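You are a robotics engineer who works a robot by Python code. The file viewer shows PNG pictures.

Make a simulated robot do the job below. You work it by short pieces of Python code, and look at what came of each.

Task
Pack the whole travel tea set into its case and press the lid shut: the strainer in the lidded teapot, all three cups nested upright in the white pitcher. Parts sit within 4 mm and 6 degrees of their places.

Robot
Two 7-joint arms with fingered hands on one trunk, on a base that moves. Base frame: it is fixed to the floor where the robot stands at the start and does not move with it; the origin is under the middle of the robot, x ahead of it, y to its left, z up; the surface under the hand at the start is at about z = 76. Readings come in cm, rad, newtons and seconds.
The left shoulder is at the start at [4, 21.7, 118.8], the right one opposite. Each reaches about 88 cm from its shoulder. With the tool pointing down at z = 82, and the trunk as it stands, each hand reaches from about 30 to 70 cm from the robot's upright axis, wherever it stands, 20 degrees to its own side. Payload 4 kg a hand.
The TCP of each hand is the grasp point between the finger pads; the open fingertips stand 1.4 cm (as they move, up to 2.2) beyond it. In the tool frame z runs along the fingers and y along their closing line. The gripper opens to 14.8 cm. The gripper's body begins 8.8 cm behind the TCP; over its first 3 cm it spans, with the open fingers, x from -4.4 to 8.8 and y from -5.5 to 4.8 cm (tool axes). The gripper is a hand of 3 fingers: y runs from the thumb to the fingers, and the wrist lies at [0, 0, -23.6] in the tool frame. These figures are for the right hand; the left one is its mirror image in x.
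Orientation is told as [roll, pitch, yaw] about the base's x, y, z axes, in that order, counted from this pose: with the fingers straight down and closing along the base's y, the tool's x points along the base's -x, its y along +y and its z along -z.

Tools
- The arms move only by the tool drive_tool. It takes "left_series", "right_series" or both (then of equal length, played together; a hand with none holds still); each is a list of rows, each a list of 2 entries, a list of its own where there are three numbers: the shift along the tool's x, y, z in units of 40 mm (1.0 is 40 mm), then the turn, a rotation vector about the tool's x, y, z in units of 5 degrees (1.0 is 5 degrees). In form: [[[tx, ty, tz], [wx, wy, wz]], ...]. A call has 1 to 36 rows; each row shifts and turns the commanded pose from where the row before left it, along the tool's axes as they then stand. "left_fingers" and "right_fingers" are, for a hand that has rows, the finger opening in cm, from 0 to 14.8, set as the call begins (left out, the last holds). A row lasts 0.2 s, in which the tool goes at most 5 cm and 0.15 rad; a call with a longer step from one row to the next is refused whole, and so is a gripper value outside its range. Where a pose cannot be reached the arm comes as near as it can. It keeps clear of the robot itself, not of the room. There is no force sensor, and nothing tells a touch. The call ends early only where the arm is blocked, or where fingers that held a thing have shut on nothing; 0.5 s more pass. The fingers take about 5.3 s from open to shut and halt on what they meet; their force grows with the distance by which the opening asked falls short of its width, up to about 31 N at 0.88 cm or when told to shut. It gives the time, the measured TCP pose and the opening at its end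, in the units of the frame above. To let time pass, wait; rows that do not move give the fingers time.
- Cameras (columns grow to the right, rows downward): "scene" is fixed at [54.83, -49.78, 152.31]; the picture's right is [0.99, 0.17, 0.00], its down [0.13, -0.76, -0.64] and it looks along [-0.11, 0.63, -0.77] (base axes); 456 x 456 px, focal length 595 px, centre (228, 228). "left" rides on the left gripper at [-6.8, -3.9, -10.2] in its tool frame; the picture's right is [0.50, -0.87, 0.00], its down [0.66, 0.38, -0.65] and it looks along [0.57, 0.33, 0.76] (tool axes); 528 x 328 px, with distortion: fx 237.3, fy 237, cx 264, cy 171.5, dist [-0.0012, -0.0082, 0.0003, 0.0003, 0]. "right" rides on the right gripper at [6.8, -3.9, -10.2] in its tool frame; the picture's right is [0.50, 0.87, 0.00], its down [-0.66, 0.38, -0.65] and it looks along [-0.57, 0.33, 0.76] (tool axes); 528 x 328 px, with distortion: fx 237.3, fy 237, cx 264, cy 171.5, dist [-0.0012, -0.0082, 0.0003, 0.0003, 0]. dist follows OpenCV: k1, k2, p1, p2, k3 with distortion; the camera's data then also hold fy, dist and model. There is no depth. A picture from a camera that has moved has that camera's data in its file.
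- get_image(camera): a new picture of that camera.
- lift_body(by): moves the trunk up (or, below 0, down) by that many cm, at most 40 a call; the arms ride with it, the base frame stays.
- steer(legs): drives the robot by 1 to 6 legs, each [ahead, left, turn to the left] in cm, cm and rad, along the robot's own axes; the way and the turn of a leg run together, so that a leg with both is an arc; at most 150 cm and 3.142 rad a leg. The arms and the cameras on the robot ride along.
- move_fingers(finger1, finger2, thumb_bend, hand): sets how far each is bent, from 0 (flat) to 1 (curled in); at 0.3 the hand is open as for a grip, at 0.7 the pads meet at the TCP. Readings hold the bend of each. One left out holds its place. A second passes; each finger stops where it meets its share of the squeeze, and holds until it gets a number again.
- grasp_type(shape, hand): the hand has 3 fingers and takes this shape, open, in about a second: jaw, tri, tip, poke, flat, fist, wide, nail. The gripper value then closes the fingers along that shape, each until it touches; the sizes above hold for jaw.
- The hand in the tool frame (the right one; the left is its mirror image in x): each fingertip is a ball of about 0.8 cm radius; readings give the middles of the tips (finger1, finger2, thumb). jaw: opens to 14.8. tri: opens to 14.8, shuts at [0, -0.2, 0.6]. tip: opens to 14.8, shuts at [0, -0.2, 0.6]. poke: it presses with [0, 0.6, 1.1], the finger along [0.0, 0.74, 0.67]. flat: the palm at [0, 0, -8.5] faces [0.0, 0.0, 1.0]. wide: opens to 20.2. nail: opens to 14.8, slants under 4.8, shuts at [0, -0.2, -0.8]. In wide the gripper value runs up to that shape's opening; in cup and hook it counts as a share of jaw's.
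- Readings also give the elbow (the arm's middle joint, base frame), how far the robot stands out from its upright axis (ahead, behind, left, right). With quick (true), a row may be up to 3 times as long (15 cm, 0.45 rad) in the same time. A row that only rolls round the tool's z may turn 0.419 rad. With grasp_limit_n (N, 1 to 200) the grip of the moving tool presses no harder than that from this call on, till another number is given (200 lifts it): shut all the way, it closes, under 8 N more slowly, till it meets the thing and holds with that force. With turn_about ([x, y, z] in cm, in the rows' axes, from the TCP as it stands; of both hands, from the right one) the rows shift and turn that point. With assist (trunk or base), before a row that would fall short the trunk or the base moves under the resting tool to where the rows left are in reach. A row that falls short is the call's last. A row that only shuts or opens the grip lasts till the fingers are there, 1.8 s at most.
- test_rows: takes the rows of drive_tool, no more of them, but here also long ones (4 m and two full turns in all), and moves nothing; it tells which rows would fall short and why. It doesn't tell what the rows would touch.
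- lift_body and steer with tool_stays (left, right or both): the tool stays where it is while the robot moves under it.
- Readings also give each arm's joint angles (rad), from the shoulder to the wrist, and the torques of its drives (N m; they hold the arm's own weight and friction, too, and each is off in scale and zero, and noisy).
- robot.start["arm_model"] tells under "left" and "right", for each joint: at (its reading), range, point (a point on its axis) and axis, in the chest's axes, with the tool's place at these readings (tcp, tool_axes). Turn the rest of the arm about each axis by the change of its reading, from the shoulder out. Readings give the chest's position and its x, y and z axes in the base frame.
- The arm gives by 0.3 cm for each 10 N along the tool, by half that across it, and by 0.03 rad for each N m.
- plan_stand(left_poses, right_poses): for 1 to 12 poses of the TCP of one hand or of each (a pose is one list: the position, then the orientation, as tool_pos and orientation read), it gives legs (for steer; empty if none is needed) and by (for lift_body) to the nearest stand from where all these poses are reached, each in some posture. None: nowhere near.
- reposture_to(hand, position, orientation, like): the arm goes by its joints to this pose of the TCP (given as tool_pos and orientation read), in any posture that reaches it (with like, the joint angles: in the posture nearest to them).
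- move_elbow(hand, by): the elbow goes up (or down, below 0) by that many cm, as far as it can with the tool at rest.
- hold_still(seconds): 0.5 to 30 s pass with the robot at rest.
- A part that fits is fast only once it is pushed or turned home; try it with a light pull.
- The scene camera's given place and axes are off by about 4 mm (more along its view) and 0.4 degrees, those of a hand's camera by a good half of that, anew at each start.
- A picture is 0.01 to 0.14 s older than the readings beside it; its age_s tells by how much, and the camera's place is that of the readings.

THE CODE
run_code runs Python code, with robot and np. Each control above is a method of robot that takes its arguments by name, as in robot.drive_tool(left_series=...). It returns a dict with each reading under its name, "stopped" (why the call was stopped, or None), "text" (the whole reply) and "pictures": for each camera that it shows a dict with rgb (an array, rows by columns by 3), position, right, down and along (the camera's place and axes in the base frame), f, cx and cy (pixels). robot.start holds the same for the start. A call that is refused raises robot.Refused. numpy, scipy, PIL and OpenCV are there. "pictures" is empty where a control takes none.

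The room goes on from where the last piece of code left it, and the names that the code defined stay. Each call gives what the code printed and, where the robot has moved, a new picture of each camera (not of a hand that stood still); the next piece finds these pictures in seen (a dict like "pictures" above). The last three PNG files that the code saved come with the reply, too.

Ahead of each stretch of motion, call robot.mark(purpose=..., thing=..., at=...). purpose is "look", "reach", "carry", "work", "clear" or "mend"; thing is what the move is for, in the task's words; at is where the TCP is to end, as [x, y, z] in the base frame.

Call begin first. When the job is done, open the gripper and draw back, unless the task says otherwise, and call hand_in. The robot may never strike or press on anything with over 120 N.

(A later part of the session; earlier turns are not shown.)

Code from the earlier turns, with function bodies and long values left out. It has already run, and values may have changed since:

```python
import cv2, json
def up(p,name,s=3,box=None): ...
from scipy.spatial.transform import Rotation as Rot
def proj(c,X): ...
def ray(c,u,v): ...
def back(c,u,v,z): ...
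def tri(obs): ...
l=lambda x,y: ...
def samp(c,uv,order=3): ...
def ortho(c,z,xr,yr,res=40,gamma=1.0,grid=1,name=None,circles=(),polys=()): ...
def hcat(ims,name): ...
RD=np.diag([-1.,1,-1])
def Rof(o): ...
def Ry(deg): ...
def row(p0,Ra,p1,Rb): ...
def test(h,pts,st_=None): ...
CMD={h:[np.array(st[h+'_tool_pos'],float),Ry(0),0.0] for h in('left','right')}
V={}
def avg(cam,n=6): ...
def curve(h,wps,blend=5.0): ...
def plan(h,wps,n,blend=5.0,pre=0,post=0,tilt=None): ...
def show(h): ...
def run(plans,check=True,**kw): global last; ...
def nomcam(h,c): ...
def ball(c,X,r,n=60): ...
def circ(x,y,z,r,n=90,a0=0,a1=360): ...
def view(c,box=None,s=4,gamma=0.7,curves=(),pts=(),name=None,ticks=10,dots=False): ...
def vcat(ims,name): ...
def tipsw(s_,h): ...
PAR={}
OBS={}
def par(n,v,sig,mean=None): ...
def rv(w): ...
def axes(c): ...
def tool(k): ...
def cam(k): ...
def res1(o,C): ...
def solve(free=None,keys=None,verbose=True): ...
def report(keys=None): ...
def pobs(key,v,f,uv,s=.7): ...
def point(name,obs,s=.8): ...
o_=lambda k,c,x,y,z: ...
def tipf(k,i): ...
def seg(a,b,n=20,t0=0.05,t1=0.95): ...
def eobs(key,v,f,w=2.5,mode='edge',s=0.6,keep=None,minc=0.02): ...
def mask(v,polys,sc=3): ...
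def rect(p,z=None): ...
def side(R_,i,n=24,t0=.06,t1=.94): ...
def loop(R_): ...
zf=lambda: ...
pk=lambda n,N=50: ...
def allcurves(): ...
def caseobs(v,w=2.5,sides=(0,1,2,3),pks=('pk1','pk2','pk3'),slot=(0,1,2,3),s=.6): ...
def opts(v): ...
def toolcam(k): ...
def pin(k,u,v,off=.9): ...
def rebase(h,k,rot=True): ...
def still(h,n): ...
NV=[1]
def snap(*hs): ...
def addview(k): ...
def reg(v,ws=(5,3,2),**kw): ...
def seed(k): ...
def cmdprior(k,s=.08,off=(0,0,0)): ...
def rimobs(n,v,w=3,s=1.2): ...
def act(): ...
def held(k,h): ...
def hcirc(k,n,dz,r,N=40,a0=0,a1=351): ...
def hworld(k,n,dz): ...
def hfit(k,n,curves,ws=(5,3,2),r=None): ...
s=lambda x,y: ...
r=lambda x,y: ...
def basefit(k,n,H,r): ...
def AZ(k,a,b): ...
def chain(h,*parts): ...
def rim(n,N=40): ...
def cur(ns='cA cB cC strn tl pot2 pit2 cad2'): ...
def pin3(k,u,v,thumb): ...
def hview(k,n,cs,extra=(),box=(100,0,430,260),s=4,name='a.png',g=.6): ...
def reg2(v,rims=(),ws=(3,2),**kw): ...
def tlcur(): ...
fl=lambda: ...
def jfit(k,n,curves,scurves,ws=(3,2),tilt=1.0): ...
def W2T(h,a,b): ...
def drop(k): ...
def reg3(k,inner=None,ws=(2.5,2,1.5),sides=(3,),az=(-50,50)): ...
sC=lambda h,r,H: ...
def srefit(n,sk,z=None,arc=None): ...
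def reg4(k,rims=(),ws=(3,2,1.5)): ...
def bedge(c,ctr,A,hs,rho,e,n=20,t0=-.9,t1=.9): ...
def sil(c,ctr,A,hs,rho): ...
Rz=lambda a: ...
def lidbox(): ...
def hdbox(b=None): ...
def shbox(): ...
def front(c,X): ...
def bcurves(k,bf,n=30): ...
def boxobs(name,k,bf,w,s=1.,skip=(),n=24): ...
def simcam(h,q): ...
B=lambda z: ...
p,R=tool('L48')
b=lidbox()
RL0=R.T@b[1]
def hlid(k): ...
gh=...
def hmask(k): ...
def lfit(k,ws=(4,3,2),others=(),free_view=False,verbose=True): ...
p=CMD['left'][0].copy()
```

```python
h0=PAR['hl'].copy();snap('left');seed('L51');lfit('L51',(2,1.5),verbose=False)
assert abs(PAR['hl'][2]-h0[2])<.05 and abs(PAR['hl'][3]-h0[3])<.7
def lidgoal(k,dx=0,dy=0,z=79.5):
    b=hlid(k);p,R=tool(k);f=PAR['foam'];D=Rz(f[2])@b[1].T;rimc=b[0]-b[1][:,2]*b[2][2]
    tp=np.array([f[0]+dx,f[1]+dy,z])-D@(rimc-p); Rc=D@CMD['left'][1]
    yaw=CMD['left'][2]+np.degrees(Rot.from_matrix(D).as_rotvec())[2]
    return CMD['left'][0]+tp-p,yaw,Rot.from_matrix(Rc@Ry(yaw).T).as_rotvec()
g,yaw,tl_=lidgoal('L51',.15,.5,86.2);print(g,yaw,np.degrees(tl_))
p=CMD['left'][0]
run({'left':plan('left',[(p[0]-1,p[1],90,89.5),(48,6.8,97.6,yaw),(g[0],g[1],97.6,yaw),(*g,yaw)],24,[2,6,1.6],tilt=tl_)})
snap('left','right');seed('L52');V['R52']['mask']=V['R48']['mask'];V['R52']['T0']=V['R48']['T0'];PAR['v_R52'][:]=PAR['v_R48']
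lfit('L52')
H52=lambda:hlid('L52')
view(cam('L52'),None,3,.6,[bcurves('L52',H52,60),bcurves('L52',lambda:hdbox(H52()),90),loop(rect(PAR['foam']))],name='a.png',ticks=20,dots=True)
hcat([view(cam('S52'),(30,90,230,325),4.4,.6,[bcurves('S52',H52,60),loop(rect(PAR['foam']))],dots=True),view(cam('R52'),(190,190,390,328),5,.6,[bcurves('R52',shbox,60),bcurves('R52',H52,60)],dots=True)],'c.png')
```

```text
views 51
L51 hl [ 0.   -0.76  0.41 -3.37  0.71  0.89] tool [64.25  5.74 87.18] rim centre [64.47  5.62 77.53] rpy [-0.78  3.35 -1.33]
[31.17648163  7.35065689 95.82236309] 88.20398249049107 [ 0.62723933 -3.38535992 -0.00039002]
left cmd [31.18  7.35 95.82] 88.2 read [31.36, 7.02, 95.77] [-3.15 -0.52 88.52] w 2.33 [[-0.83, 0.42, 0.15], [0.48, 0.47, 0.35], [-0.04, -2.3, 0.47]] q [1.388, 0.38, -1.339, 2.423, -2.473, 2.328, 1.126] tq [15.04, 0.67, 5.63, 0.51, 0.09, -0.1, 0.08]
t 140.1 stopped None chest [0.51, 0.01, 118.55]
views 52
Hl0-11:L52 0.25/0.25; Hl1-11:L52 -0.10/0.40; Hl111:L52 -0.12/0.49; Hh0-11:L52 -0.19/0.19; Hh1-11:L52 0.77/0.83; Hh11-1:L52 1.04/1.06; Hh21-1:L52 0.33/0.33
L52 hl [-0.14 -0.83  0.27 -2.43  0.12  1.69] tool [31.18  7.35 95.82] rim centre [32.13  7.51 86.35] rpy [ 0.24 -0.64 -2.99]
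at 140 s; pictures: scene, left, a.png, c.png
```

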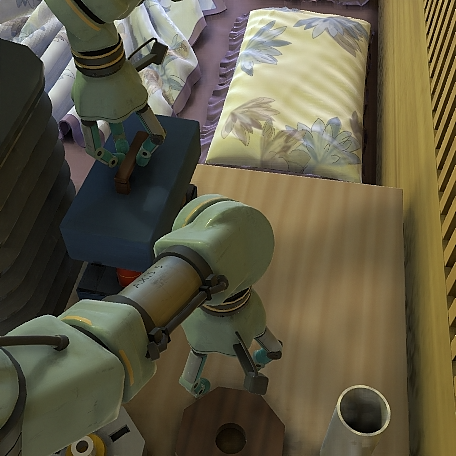

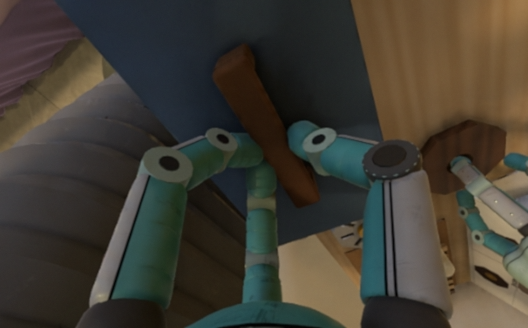

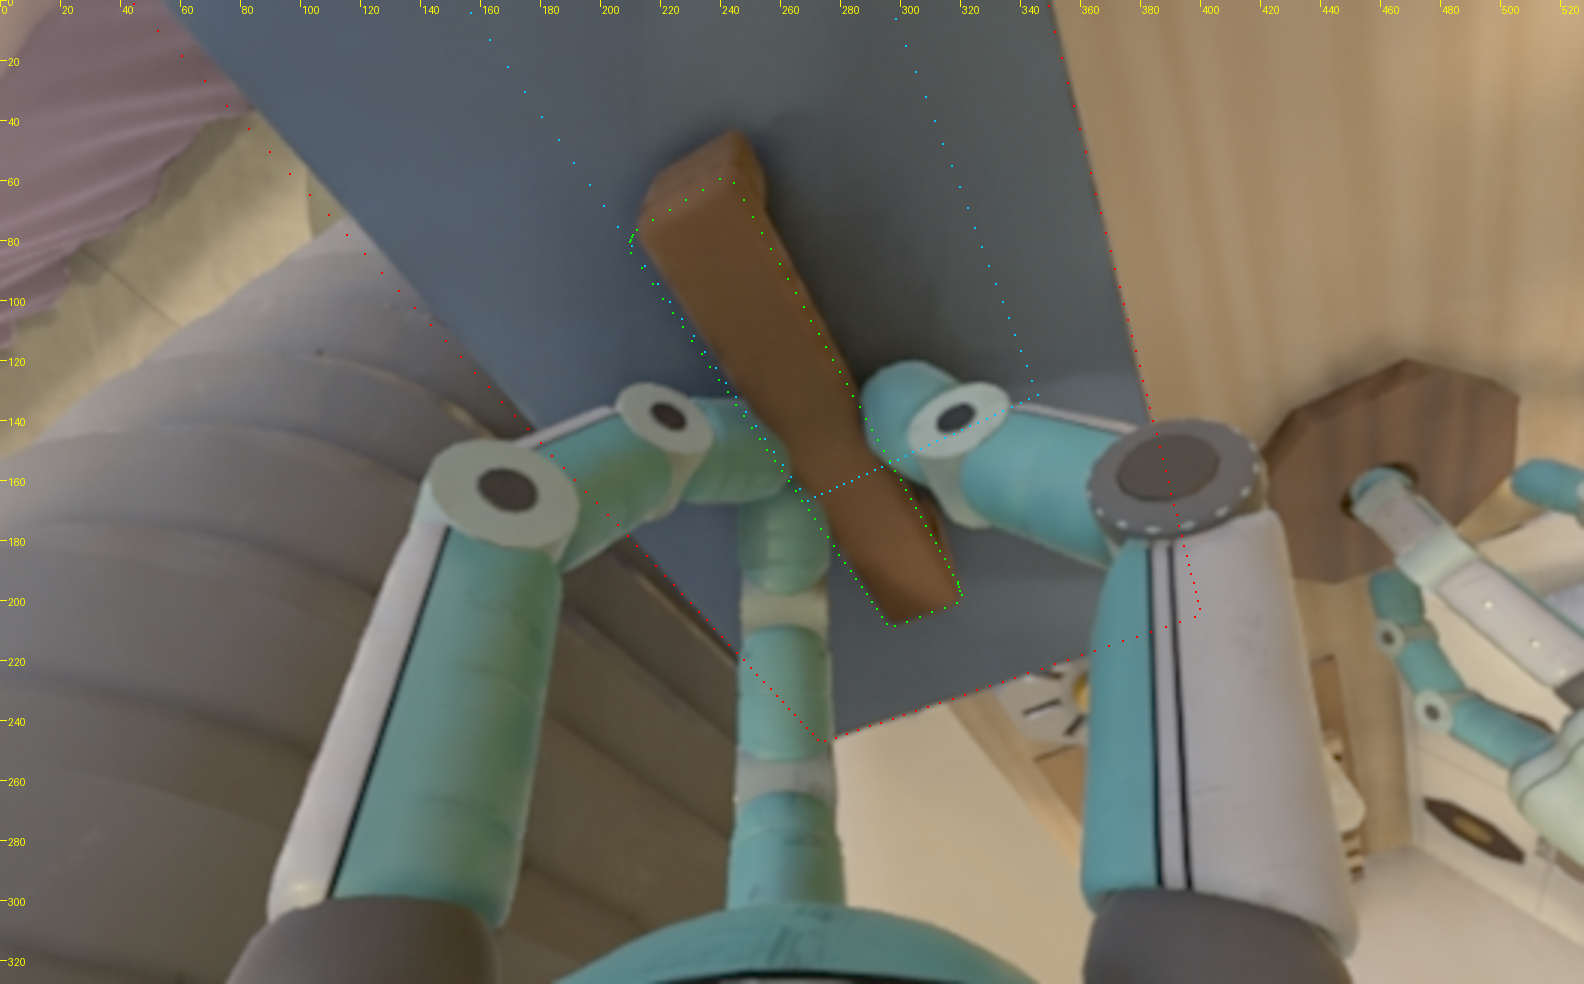

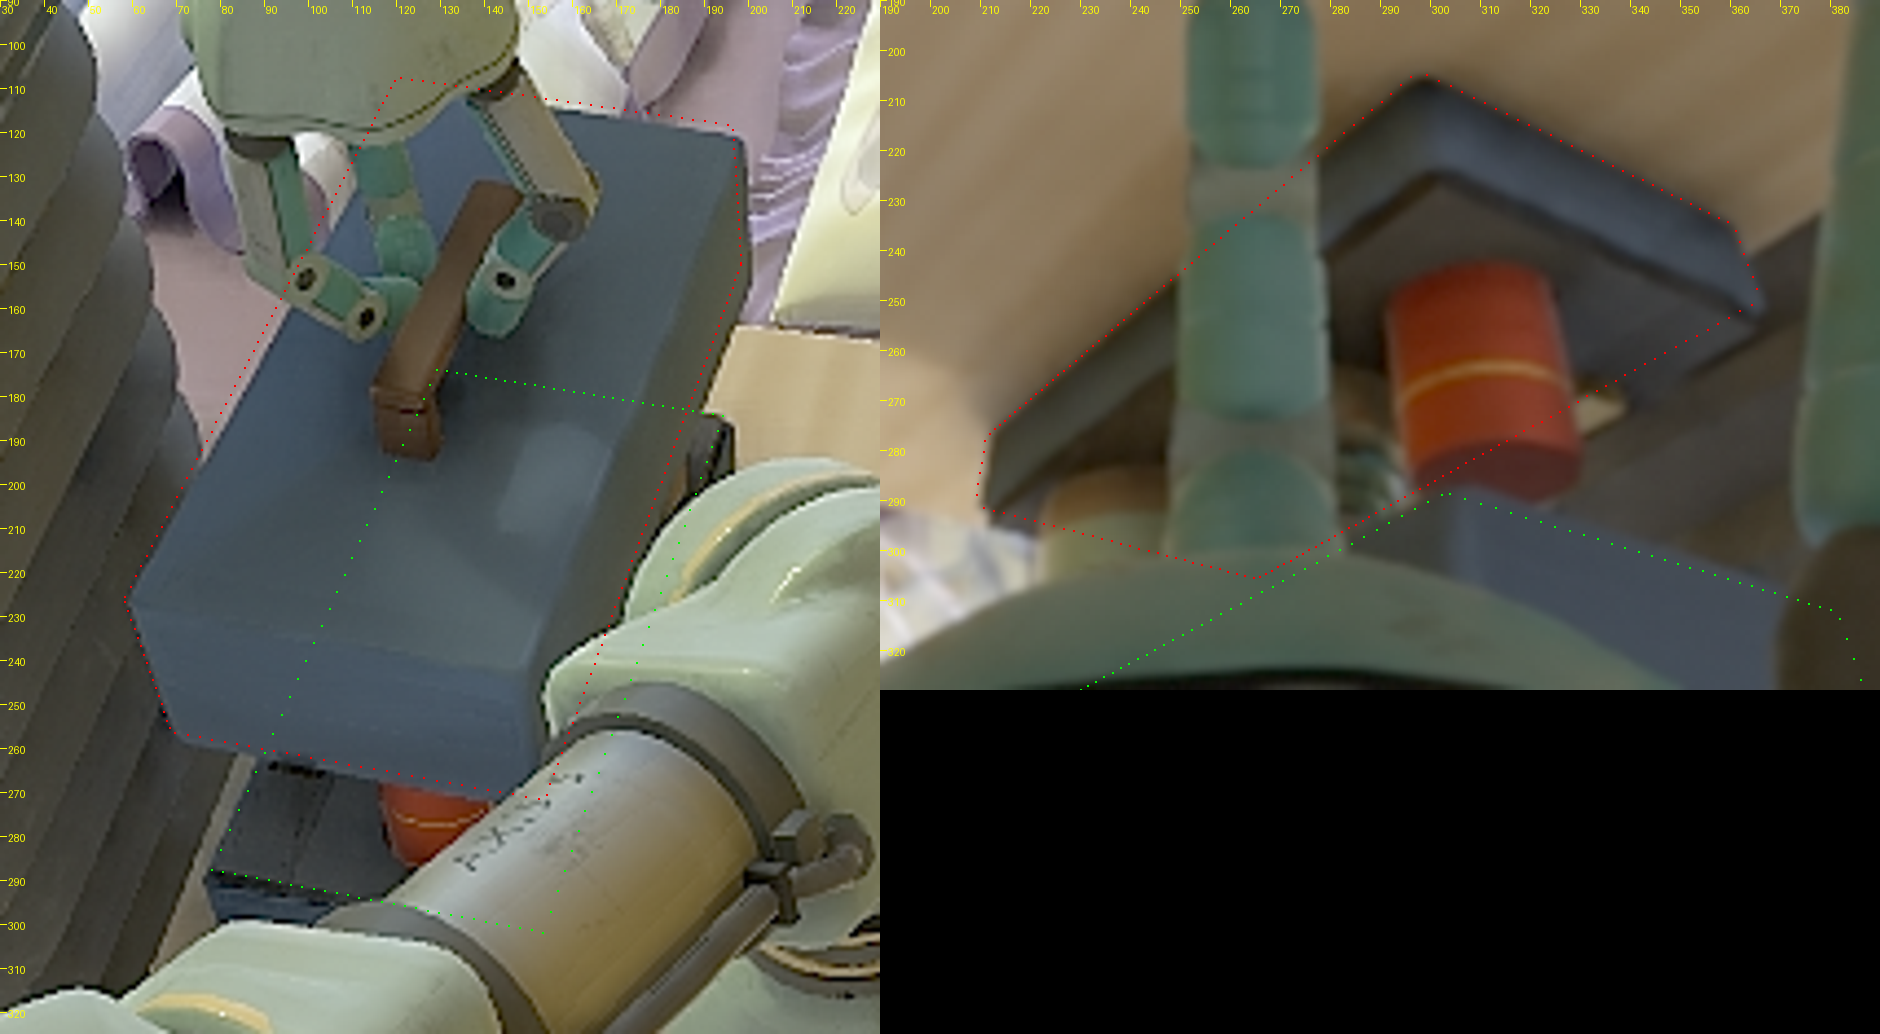

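```python
def smask(k,lk):
    c=cam(k);p,R=tool(lk);m=np.zeros((456,456),np.uint8)
    cv2.fillPoly(m,[np.array([(0,325),(60,315),(80,299),(122,295),(152,263),(152,243),(169,230),(176,210),(195,195),(240,192),(280,230),(280,456),(0,456)],np.int32)],1)
    def cap(a,b,r):
        for t in np.linspace(0,1,8):
            X=p+R@(np.array(a)*(1-t)+np.array(b)*t);u=proj(c,X)[0];cv2.circle(m,tuple(int(round(x)) for x in u),int(r*595/((X-c['position'])@c['along'])+1),1,-1)
    cap((0,0,-11.5),(0,0,-22),5.0)
    for a in np.radians([30,150,270]):
        e=np.array([np.cos(a),np.sin(a),0]);z=np.array([0,0,1.]);cap(e*3.8-9*z,e*5.3-4.2*z,1.2);cap(e*5.3-4.2*z,e*2+.5*z,1.2)
    V[k]['mask']=cv2.dilate(m,np.ones((3,3),np.uint8))>0
def obsv(n):
    k='R%d'%n;V[k]['mask']=V['R48']['mask'];V[k]['T0']=V['R48']['T0'];PAR['v_'+k][:]=PAR['v_R48'];smask('S%d'%n,'L%d'%n)
def lshow(n):
    k='L%d'%n;H=lambda:hlid(k);S_='S%d'%n;R_='R%d'%n
    view(cam(k),(40,0,420,260),3.5,.6,[bcurves(k,H,60),bcurves(k,lambda:hdbox(H()),90)],name='a.png',ticks=20,dots=True)
    hcat([view(cam(S_),(50,100,215,315),5,.6,[bcurves(S_,H,40)],dots=True),view(cam(R_),(195,195,385,320),5.5,.55,[bcurves(R_,H,40)],dots=True)],'c.png')
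PAR['hl'][:]=[-.1,-.95,.4,-2,0,2.5]
lfit('L52',(7,5,3,2));obsv(52);PAR['v_L52'][:3]+=[.2,-.25,0]
lfit('L52',(5,3,2),('S52','R52'),True);lshow(52)
```

```text
Hl0-11:L52 -0.11/0.11; Hl1-11:L52 -0.10/0.15; Hl111:L52 0.03/0.10; Hh0-11:L52 0.29/0.29; Hh1-11:L52 0.07/0.34; Hh11-1:L52 0.20/0.20; Hh21-1:L52 0.44/0.44
L52 hl [-0.04 -0.9   0.43 -2.86  0.66  2.83] tool [31.18  7.35 95.82] rim centre [32.13  7.33 86.19] rpy [-0.27 -0.21 -4.14]
Hl0-11:L52 0.01/0.09; Hl1-11:L52 -0.04/0.21; Hl111:L52 -0.06/0.15; Hh0-11:L52 0.21/0.21; Hh1-11:L52 0.08/0.30; Hh11-1:L52 0.20/0.20; Hh21-1:L52 0.52/0.52; Hl0-1-1:S52 0.20/0.20; Hl011:S52 -0.39/0.39; Hl1-11:S52 0.00/0.10; Hl11-1:S52 -0.00/0.20; Hl2-1-1:S52 0.70/0.70; Hl211:S52 -0.21/0.21; Hh0-1-1:S52 -0.19/0.29; Hh1-11:S52 -0.15/0.20; Hh11-1:S52 -0.00/0.00; Hh2-1-1:S52 -0.01/0.21; Hl0-1-1:R52 0.13/0.23
L52 hl [-0.04 -0.9   0.42 -2.78  0.55  2.82] tool [31.46  7.14 95.87] rim centre [32.43  7.14 86.25] rpy [-0.04 -0.31 -4.04]
at 140 s; pictures: a.png, c.png
```

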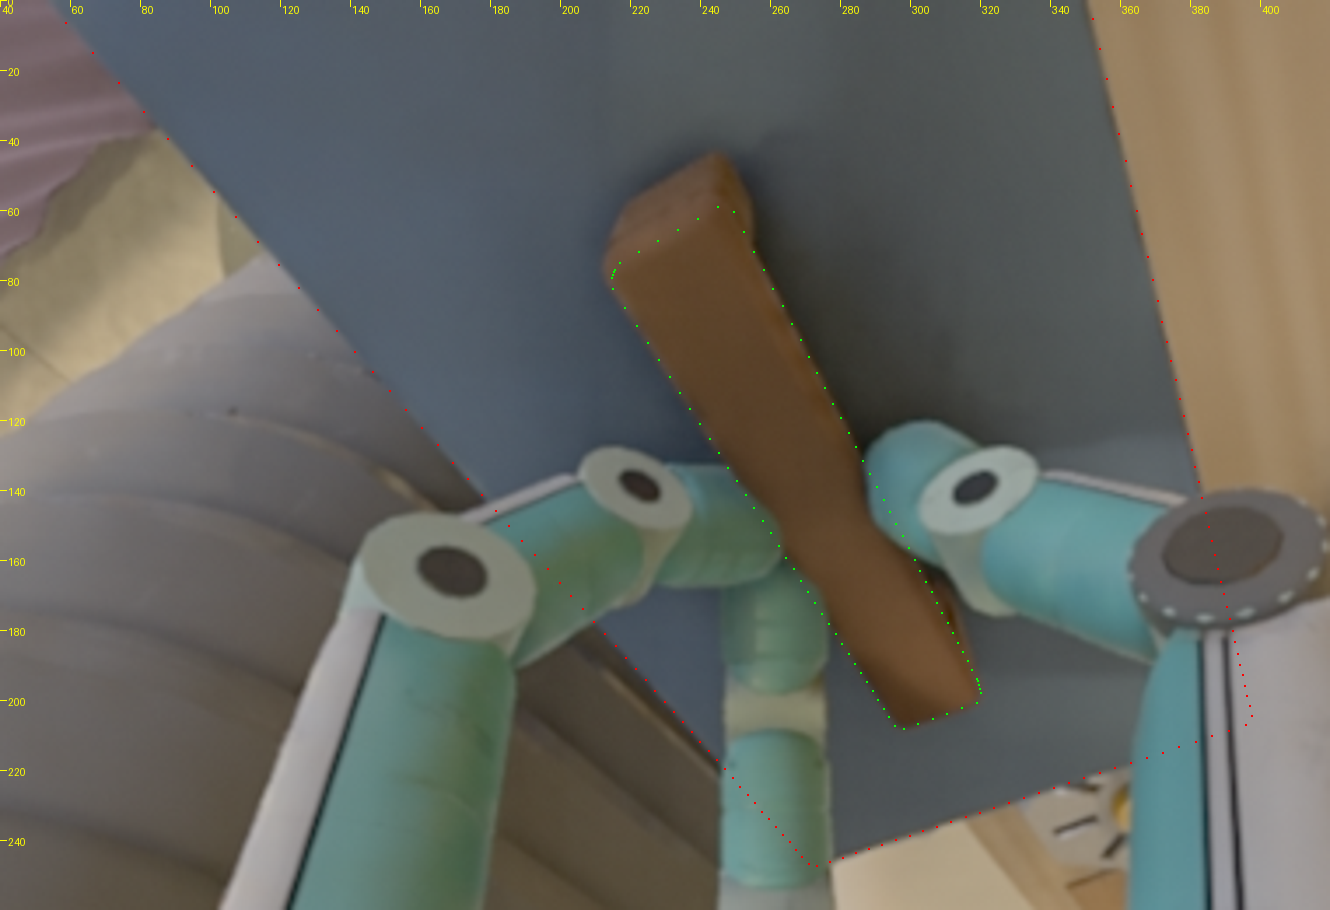

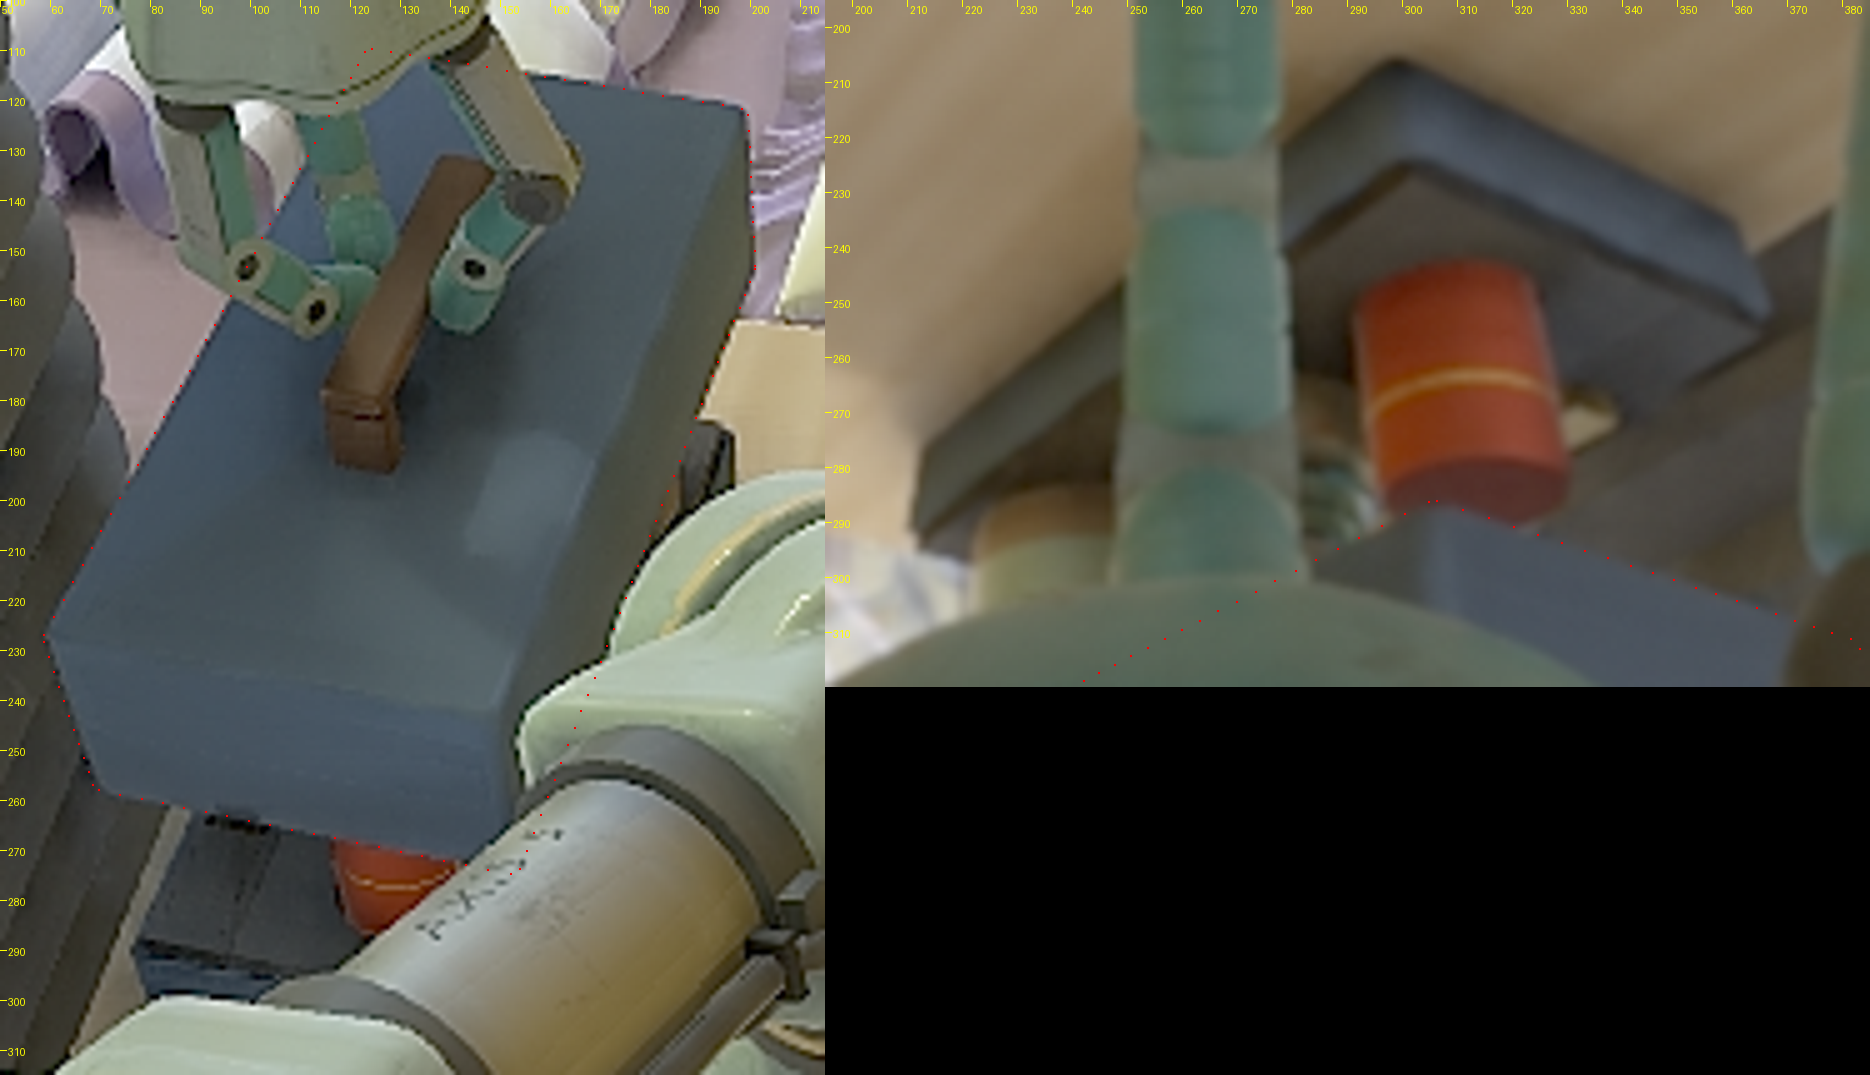

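```python
g1,yaw,tl_=lidgoal('L52',0,.35,84.0);g2,_,_=lidgoal('L52',0,.3,81.6);g3,_,_=lidgoal('L52',0,.15,80.4)
robot.mark(purpose='carry',thing='case lid',at=[30.9,6.85,88.4])
run({'left':chain('left',([(*g1,yaw)],4,dict(tilt=tl_)),([(*g2,yaw),(*g3,yaw)],6,dict(blend=.5)))})
def lmeas(prev,ws=(3,2,1.5),verbose=True):
    snap('left','right');n=NV[0];k='L%d'%n;seed(k);PAR['v_'+k][:3]+=tool(prev)[0]-V[prev]['cp']
    lfit(k,(6,4,2),verbose=False);obsv(n);lfit(k,ws,('S%d'%n,'R%d'%n),True,verbose);lshow(n);return k
k=lmeas('L52')
```

```text
left cmd [30.61  7.15 89.98] 89.6 read [30.75, 6.9, 90.03] [-2.98 -0.57 89.67] w 2.33 [[-0.83, 0.42, 0.15], [0.48, 0.47, 0.35], [-0.04, -2.3, 0.47]] q [1.306, 0.391, -1.501, 2.419, -2.585, 2.203, 1.211] tq [13.86, 0.53, 5.14, 1.01, -0.05, -0.11, 0.11]
t 142.4 stopped None chest [0.5, 0.01, 118.59]
views 53
L53 hl [-0.06 -0.9   0.43 -2.9   0.68  2.79] tool [30.89  6.94 90.03] rim centre [31.81  6.97 80.39] rpy [-0.16  0.07 -2.92]
Hl0-11:L53 -0.01/0.11; Hl1-11:L53 -0.10/0.20; Hl111:L53 -0.00/0.09; Hh0-11:L53 0.11/0.11; Hh1-11:L53 0.06/0.25; Hh11-1:L53 0.21/0.21; Hh21-1:L53 0.50/0.50; Hl0-1-1:S53 0.12/0.12; Hl011:S53 -0.58/0.58; Hl1-11:S53 -0.19/0.19; Hl11-1:S53 0.53/0.53; Hl2-1-1:S53 0.51/0.55; Hl211:S53 -0.02/0.10; Hh0-1-1:S53 -0.24/0.34; Hh1-11:S53 -0.35/0.35; Hh11-1:S53 -0.26/0.36; Hh2-1-1:S53 0.63/0.63; Hl0-1-1:R53 0.15/0.15; Hl11-1:R53 0.09/0.14
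L53 hl [-0.05 -0.9   0.43 -2.82  0.64  2.81] tool [30.8   6.99 89.94] rim centre [31.73  7.02 80.3 ] rpy [-0.11 -0.05 -2.94]
at 142 s; pictures: scene, left, a.png, c.png
```

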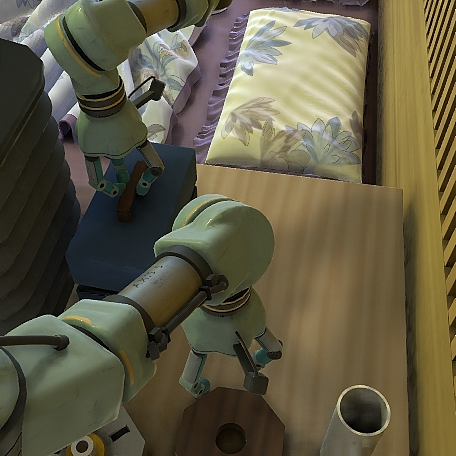

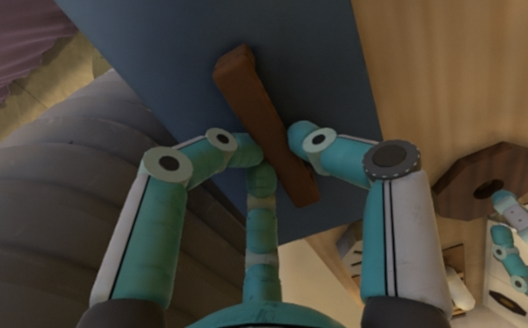

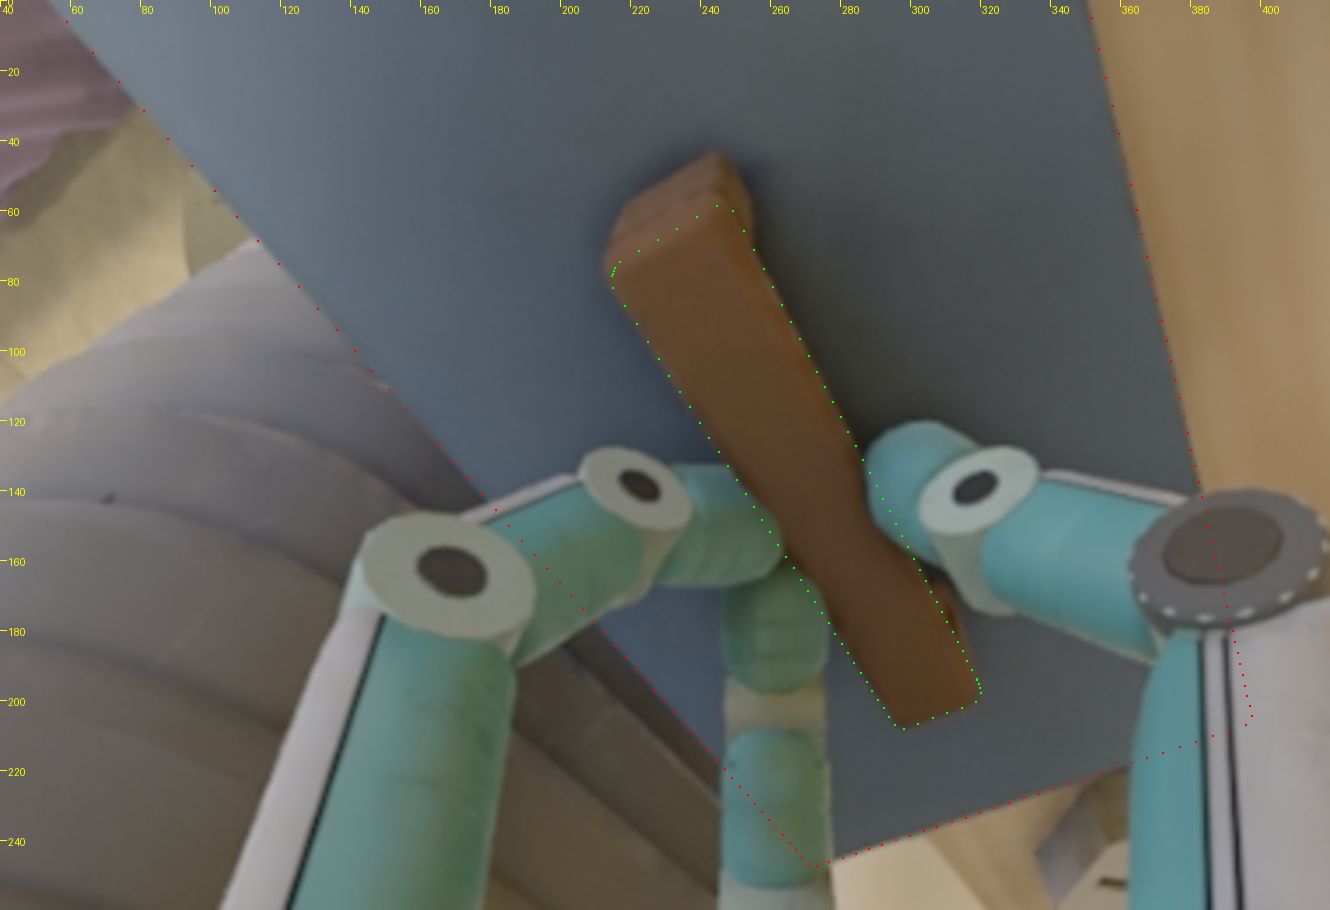

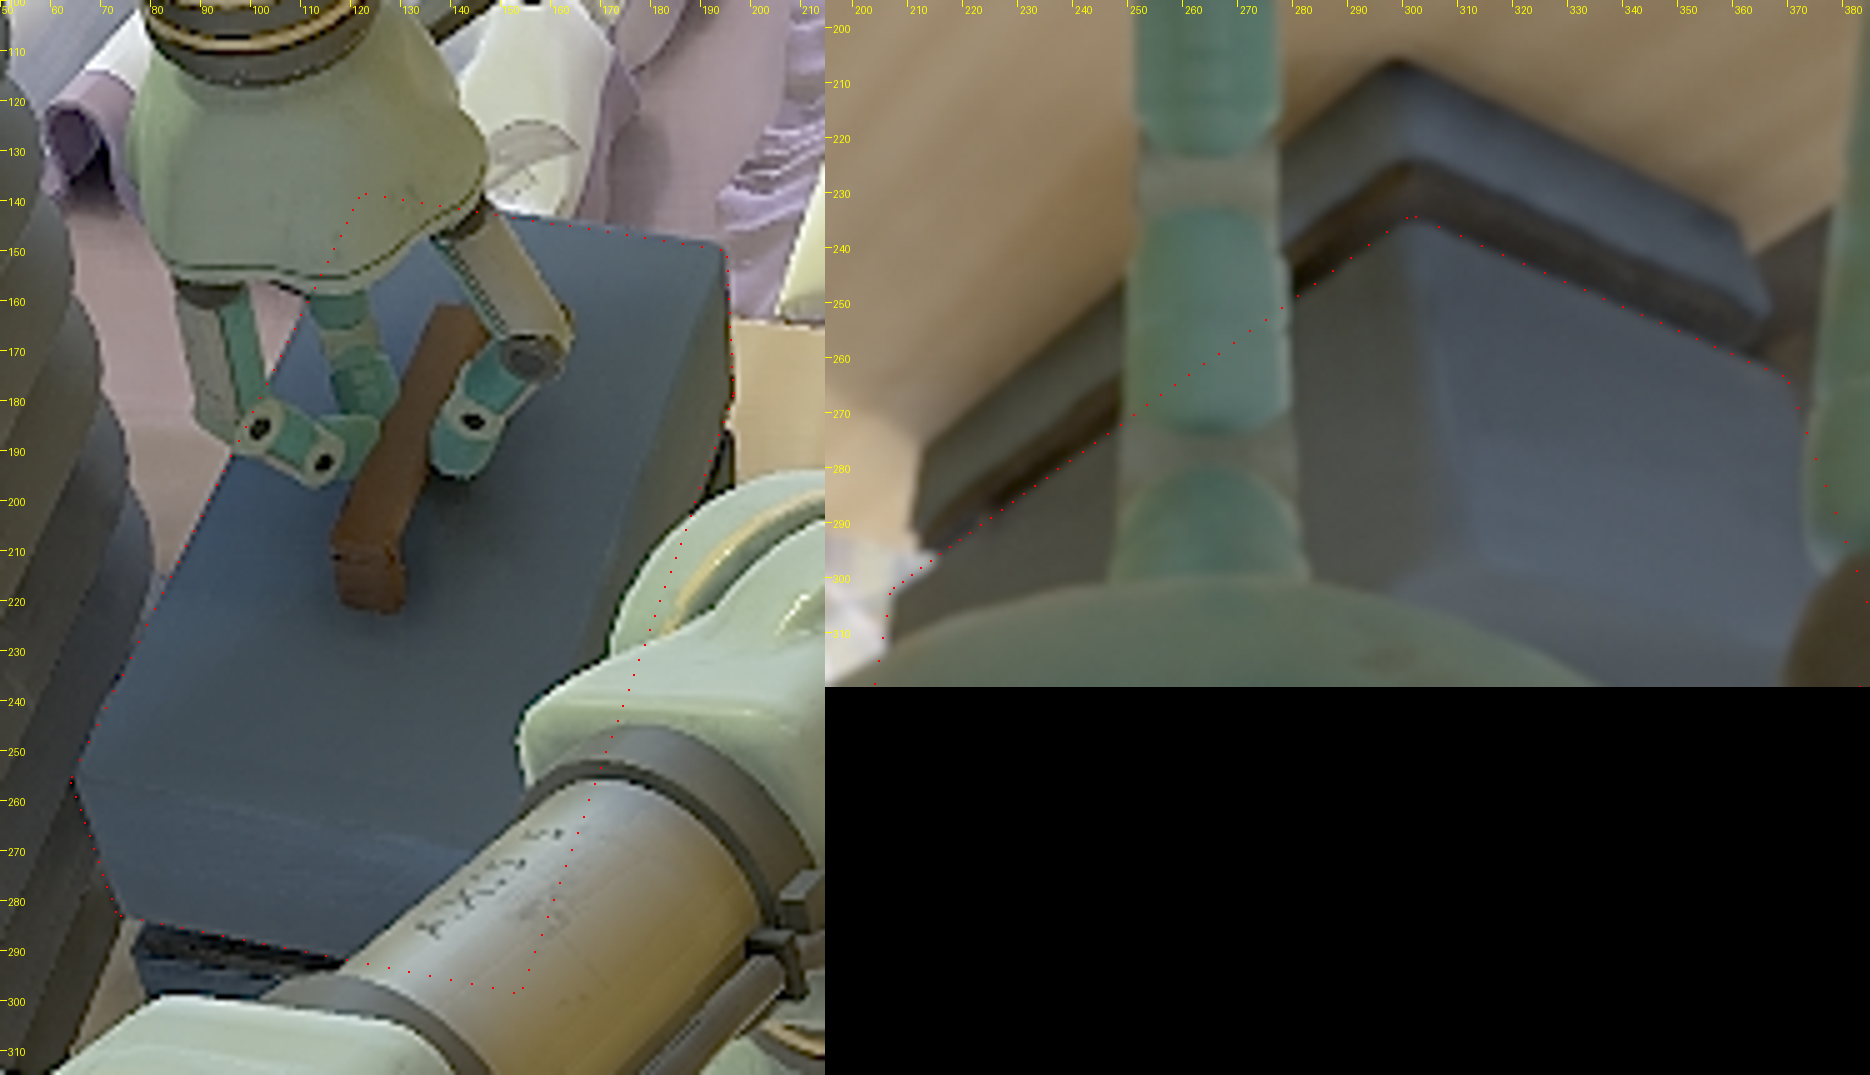

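```python
g,yaw,tl_=lidgoal('L53',0,0,79.5)
run({'left':plan('left',[(*g,yaw)],3,tilt=tl_)})
k=lmeas('L53',(2,1.5))
```

```text
left cmd [30.69  6.93 89.18] 90.0 read [30.94, 6.59, 89.21] [-2.92 -0.74 90.13] w 2.33 [[-0.83, 0.42, 0.15], [0.48, 0.47, 0.35], [-0.04, -2.3, 0.47]] q [1.292, 0.387, -1.518, 2.402, -2.606, 2.19, 1.215] tq [14.18, -0.82, 5.06, 1.54, -0.06, -0.18, 0.09]
t 143.3 stopped None chest [0.5, 0.01, 118.59]
views 54
L54 hl [-0.05 -0.9   0.43 -2.91  0.65  2.77] tool [30.89  6.77 89.14] rim centre [31.82  6.8  79.5 ] rpy [-0.16 -0.04 -2.38]
Hl0-11:L54 0.04/0.09; Hl1-11:L54 -0.00/0.13; Hl111:L54 -0.11/0.11; Hh0-11:L54 0.14/0.14; Hh1-11:L54 0.11/0.20; Hh11-1:L54 0.12/0.12; Hh21-1:L54 0.49/0.49; Hl0-1-1:S54 -0.08/0.15; Hl011:S54 -0.33/0.33; Hl1-11:S54 -0.13/0.13; Hl2-1-1:S54 0.60/0.60; Hl211:S54 -0.04/0.10; Hh0-1-1:S54 -0.28/0.28; Hh1-11:S54 -0.19/0.19; Hh11-1:S54 -0.00/0.00; Hh2-1-1:S54 0.12/0.12; Hl0-1-1:R54 0.13/0.13; Hl11-1:R54 0.11/0.19
L54 hl [-0.08 -0.91  0.42 -2.88  0.67  2.78] tool [30.97  6.68 89.15] rim centre [31.91  6.75 79.52] rpy [-0.12 -0.08 -2.38]
at 143 s; pictures: scene, left, a.png, c.png
```

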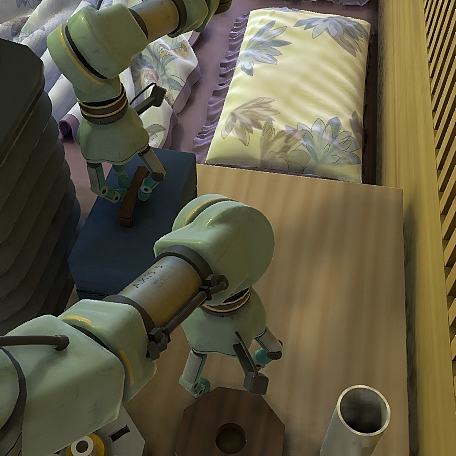

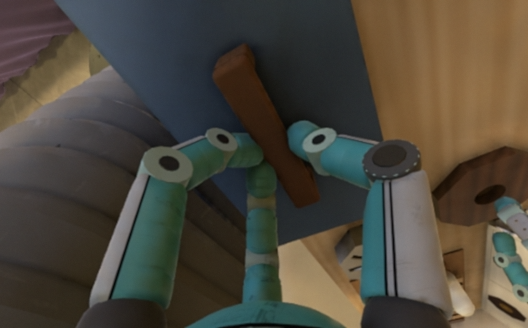

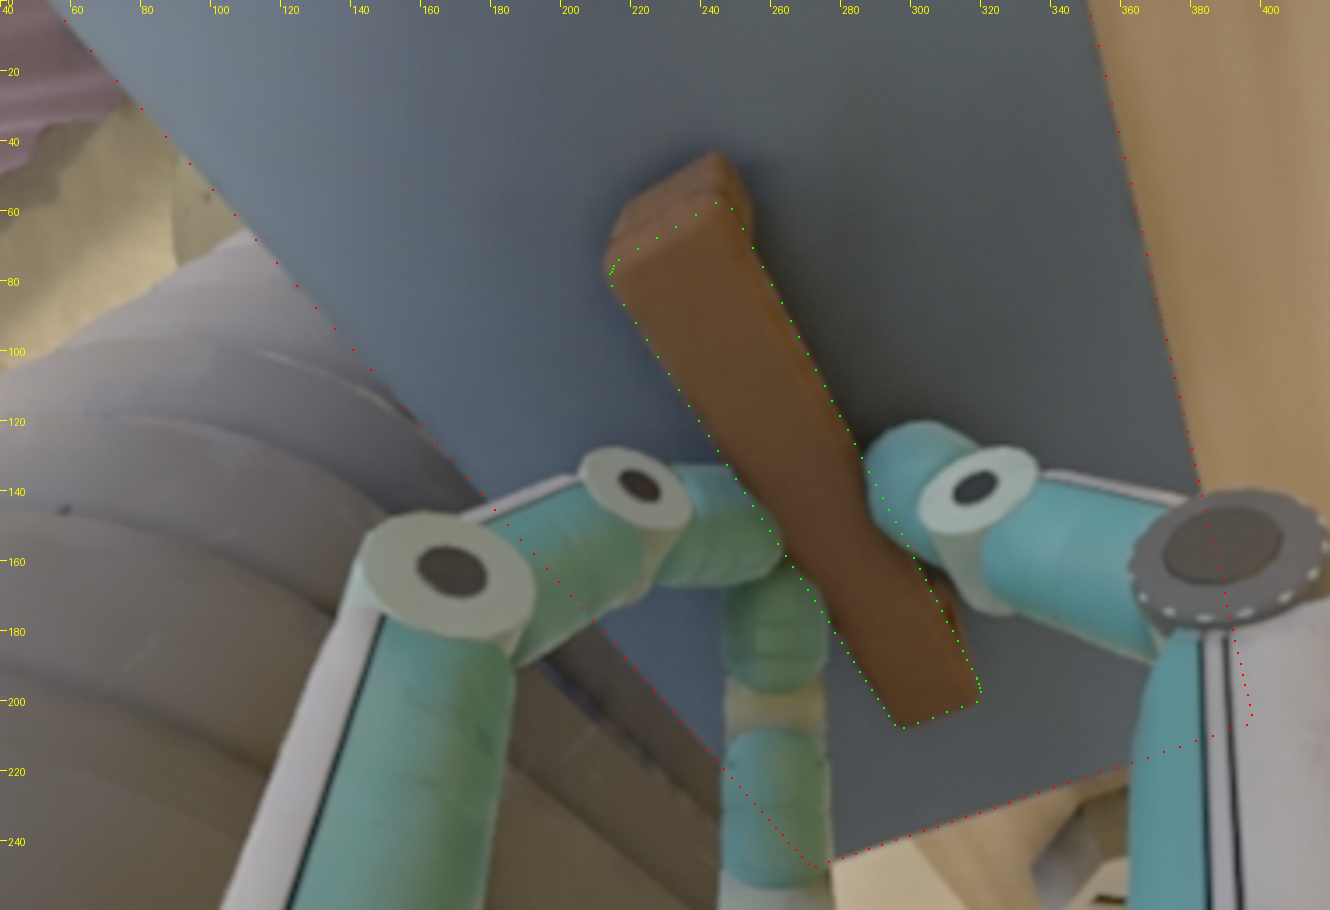

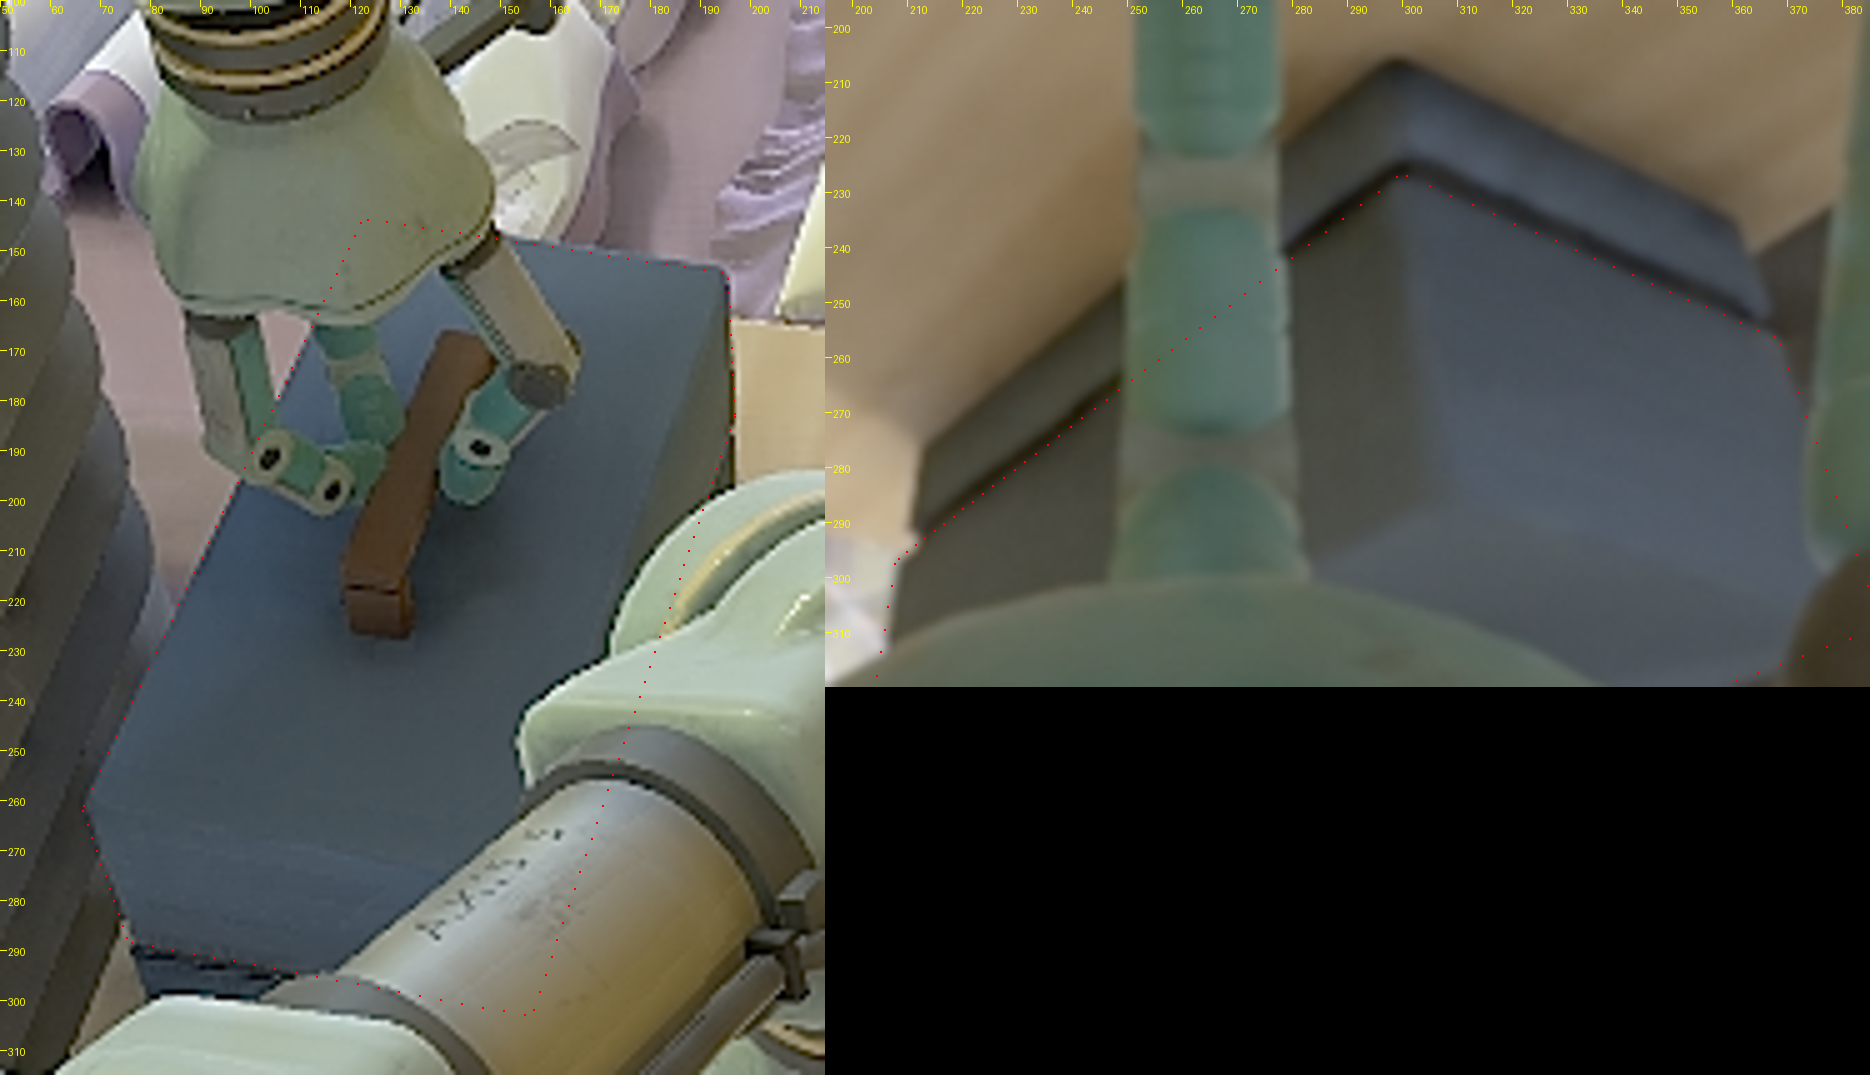

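```python
g,yaw,tl_=lidgoal('L54',.02,-.015,79.42);g2=g-[0,0,.55]
run({'left':chain('left',([(*g,yaw+.04)],2,dict(tilt=tl_)),([(*g2,yaw+.04)],3))})
k=lmeas('L54',(2.5,1.5))
```

```text
left cmd [30.63  6.98 88.53] 89.8 read [30.78, 6.68, 88.48] [-2.86 -1.15 90.18] w 2.36 [[-0.83, 0.42, 0.15], [0.48, 0.47, 0.35], [-0.04, -2.3, 0.47]] q [1.283, 0.386, -1.534, 2.396, -2.615, 2.187, 1.215] tq [14.49, 0.59, 4.73, 1.71, 0.06, 0.17, 0.09]
t 144.6 stopped None chest [0.5, 0.0, 118.59]
views 55
L55 hl [-0.04 -0.9   0.43 -2.94  1.43  2.84] tool [30.9   6.73 88.5 ] rim centre [31.78  6.72 78.86] rpy [-0.43  0.27 -2.44]
Hl0-11:L55 0.08/0.15; Hl1-11:L55 0.01/0.13; Hl111:L55 0.02/0.12; Hh0-11:L55 0.13/0.13; Hh1-11:L55 0.03/0.24; Hh11-1:L55 0.13/0.13; Hh21-1:L55 0.45/0.45; Hl0-1-1:S55 -0.45/0.45; Hl011:S55 -0.60/0.60; Hl1-11:S55 -0.29/0.29; Hl2-1-1:S55 0.72/0.72; Hl211:S55 0.10/0.10; Hh0-1-1:S55 -0.07/0.13; Hh1-11:S55 -0.28/0.28; Hh11-1:S55 -0.22/0.22; Hh2-1-1:S55 0.45/0.45; Hl0-1-1:R55 0.32/0.32; Hl11-1:R55 0.20/0.25
L55 hl [-0.05 -0.9   0.42 -2.96  1.37  2.94] tool [30.8   6.85 88.28] rim centre [31.67  6.86 78.65] rpy [-0.31  0.29 -2.61]
at 145 s; pictures: scene, left, a.png, c.png
```

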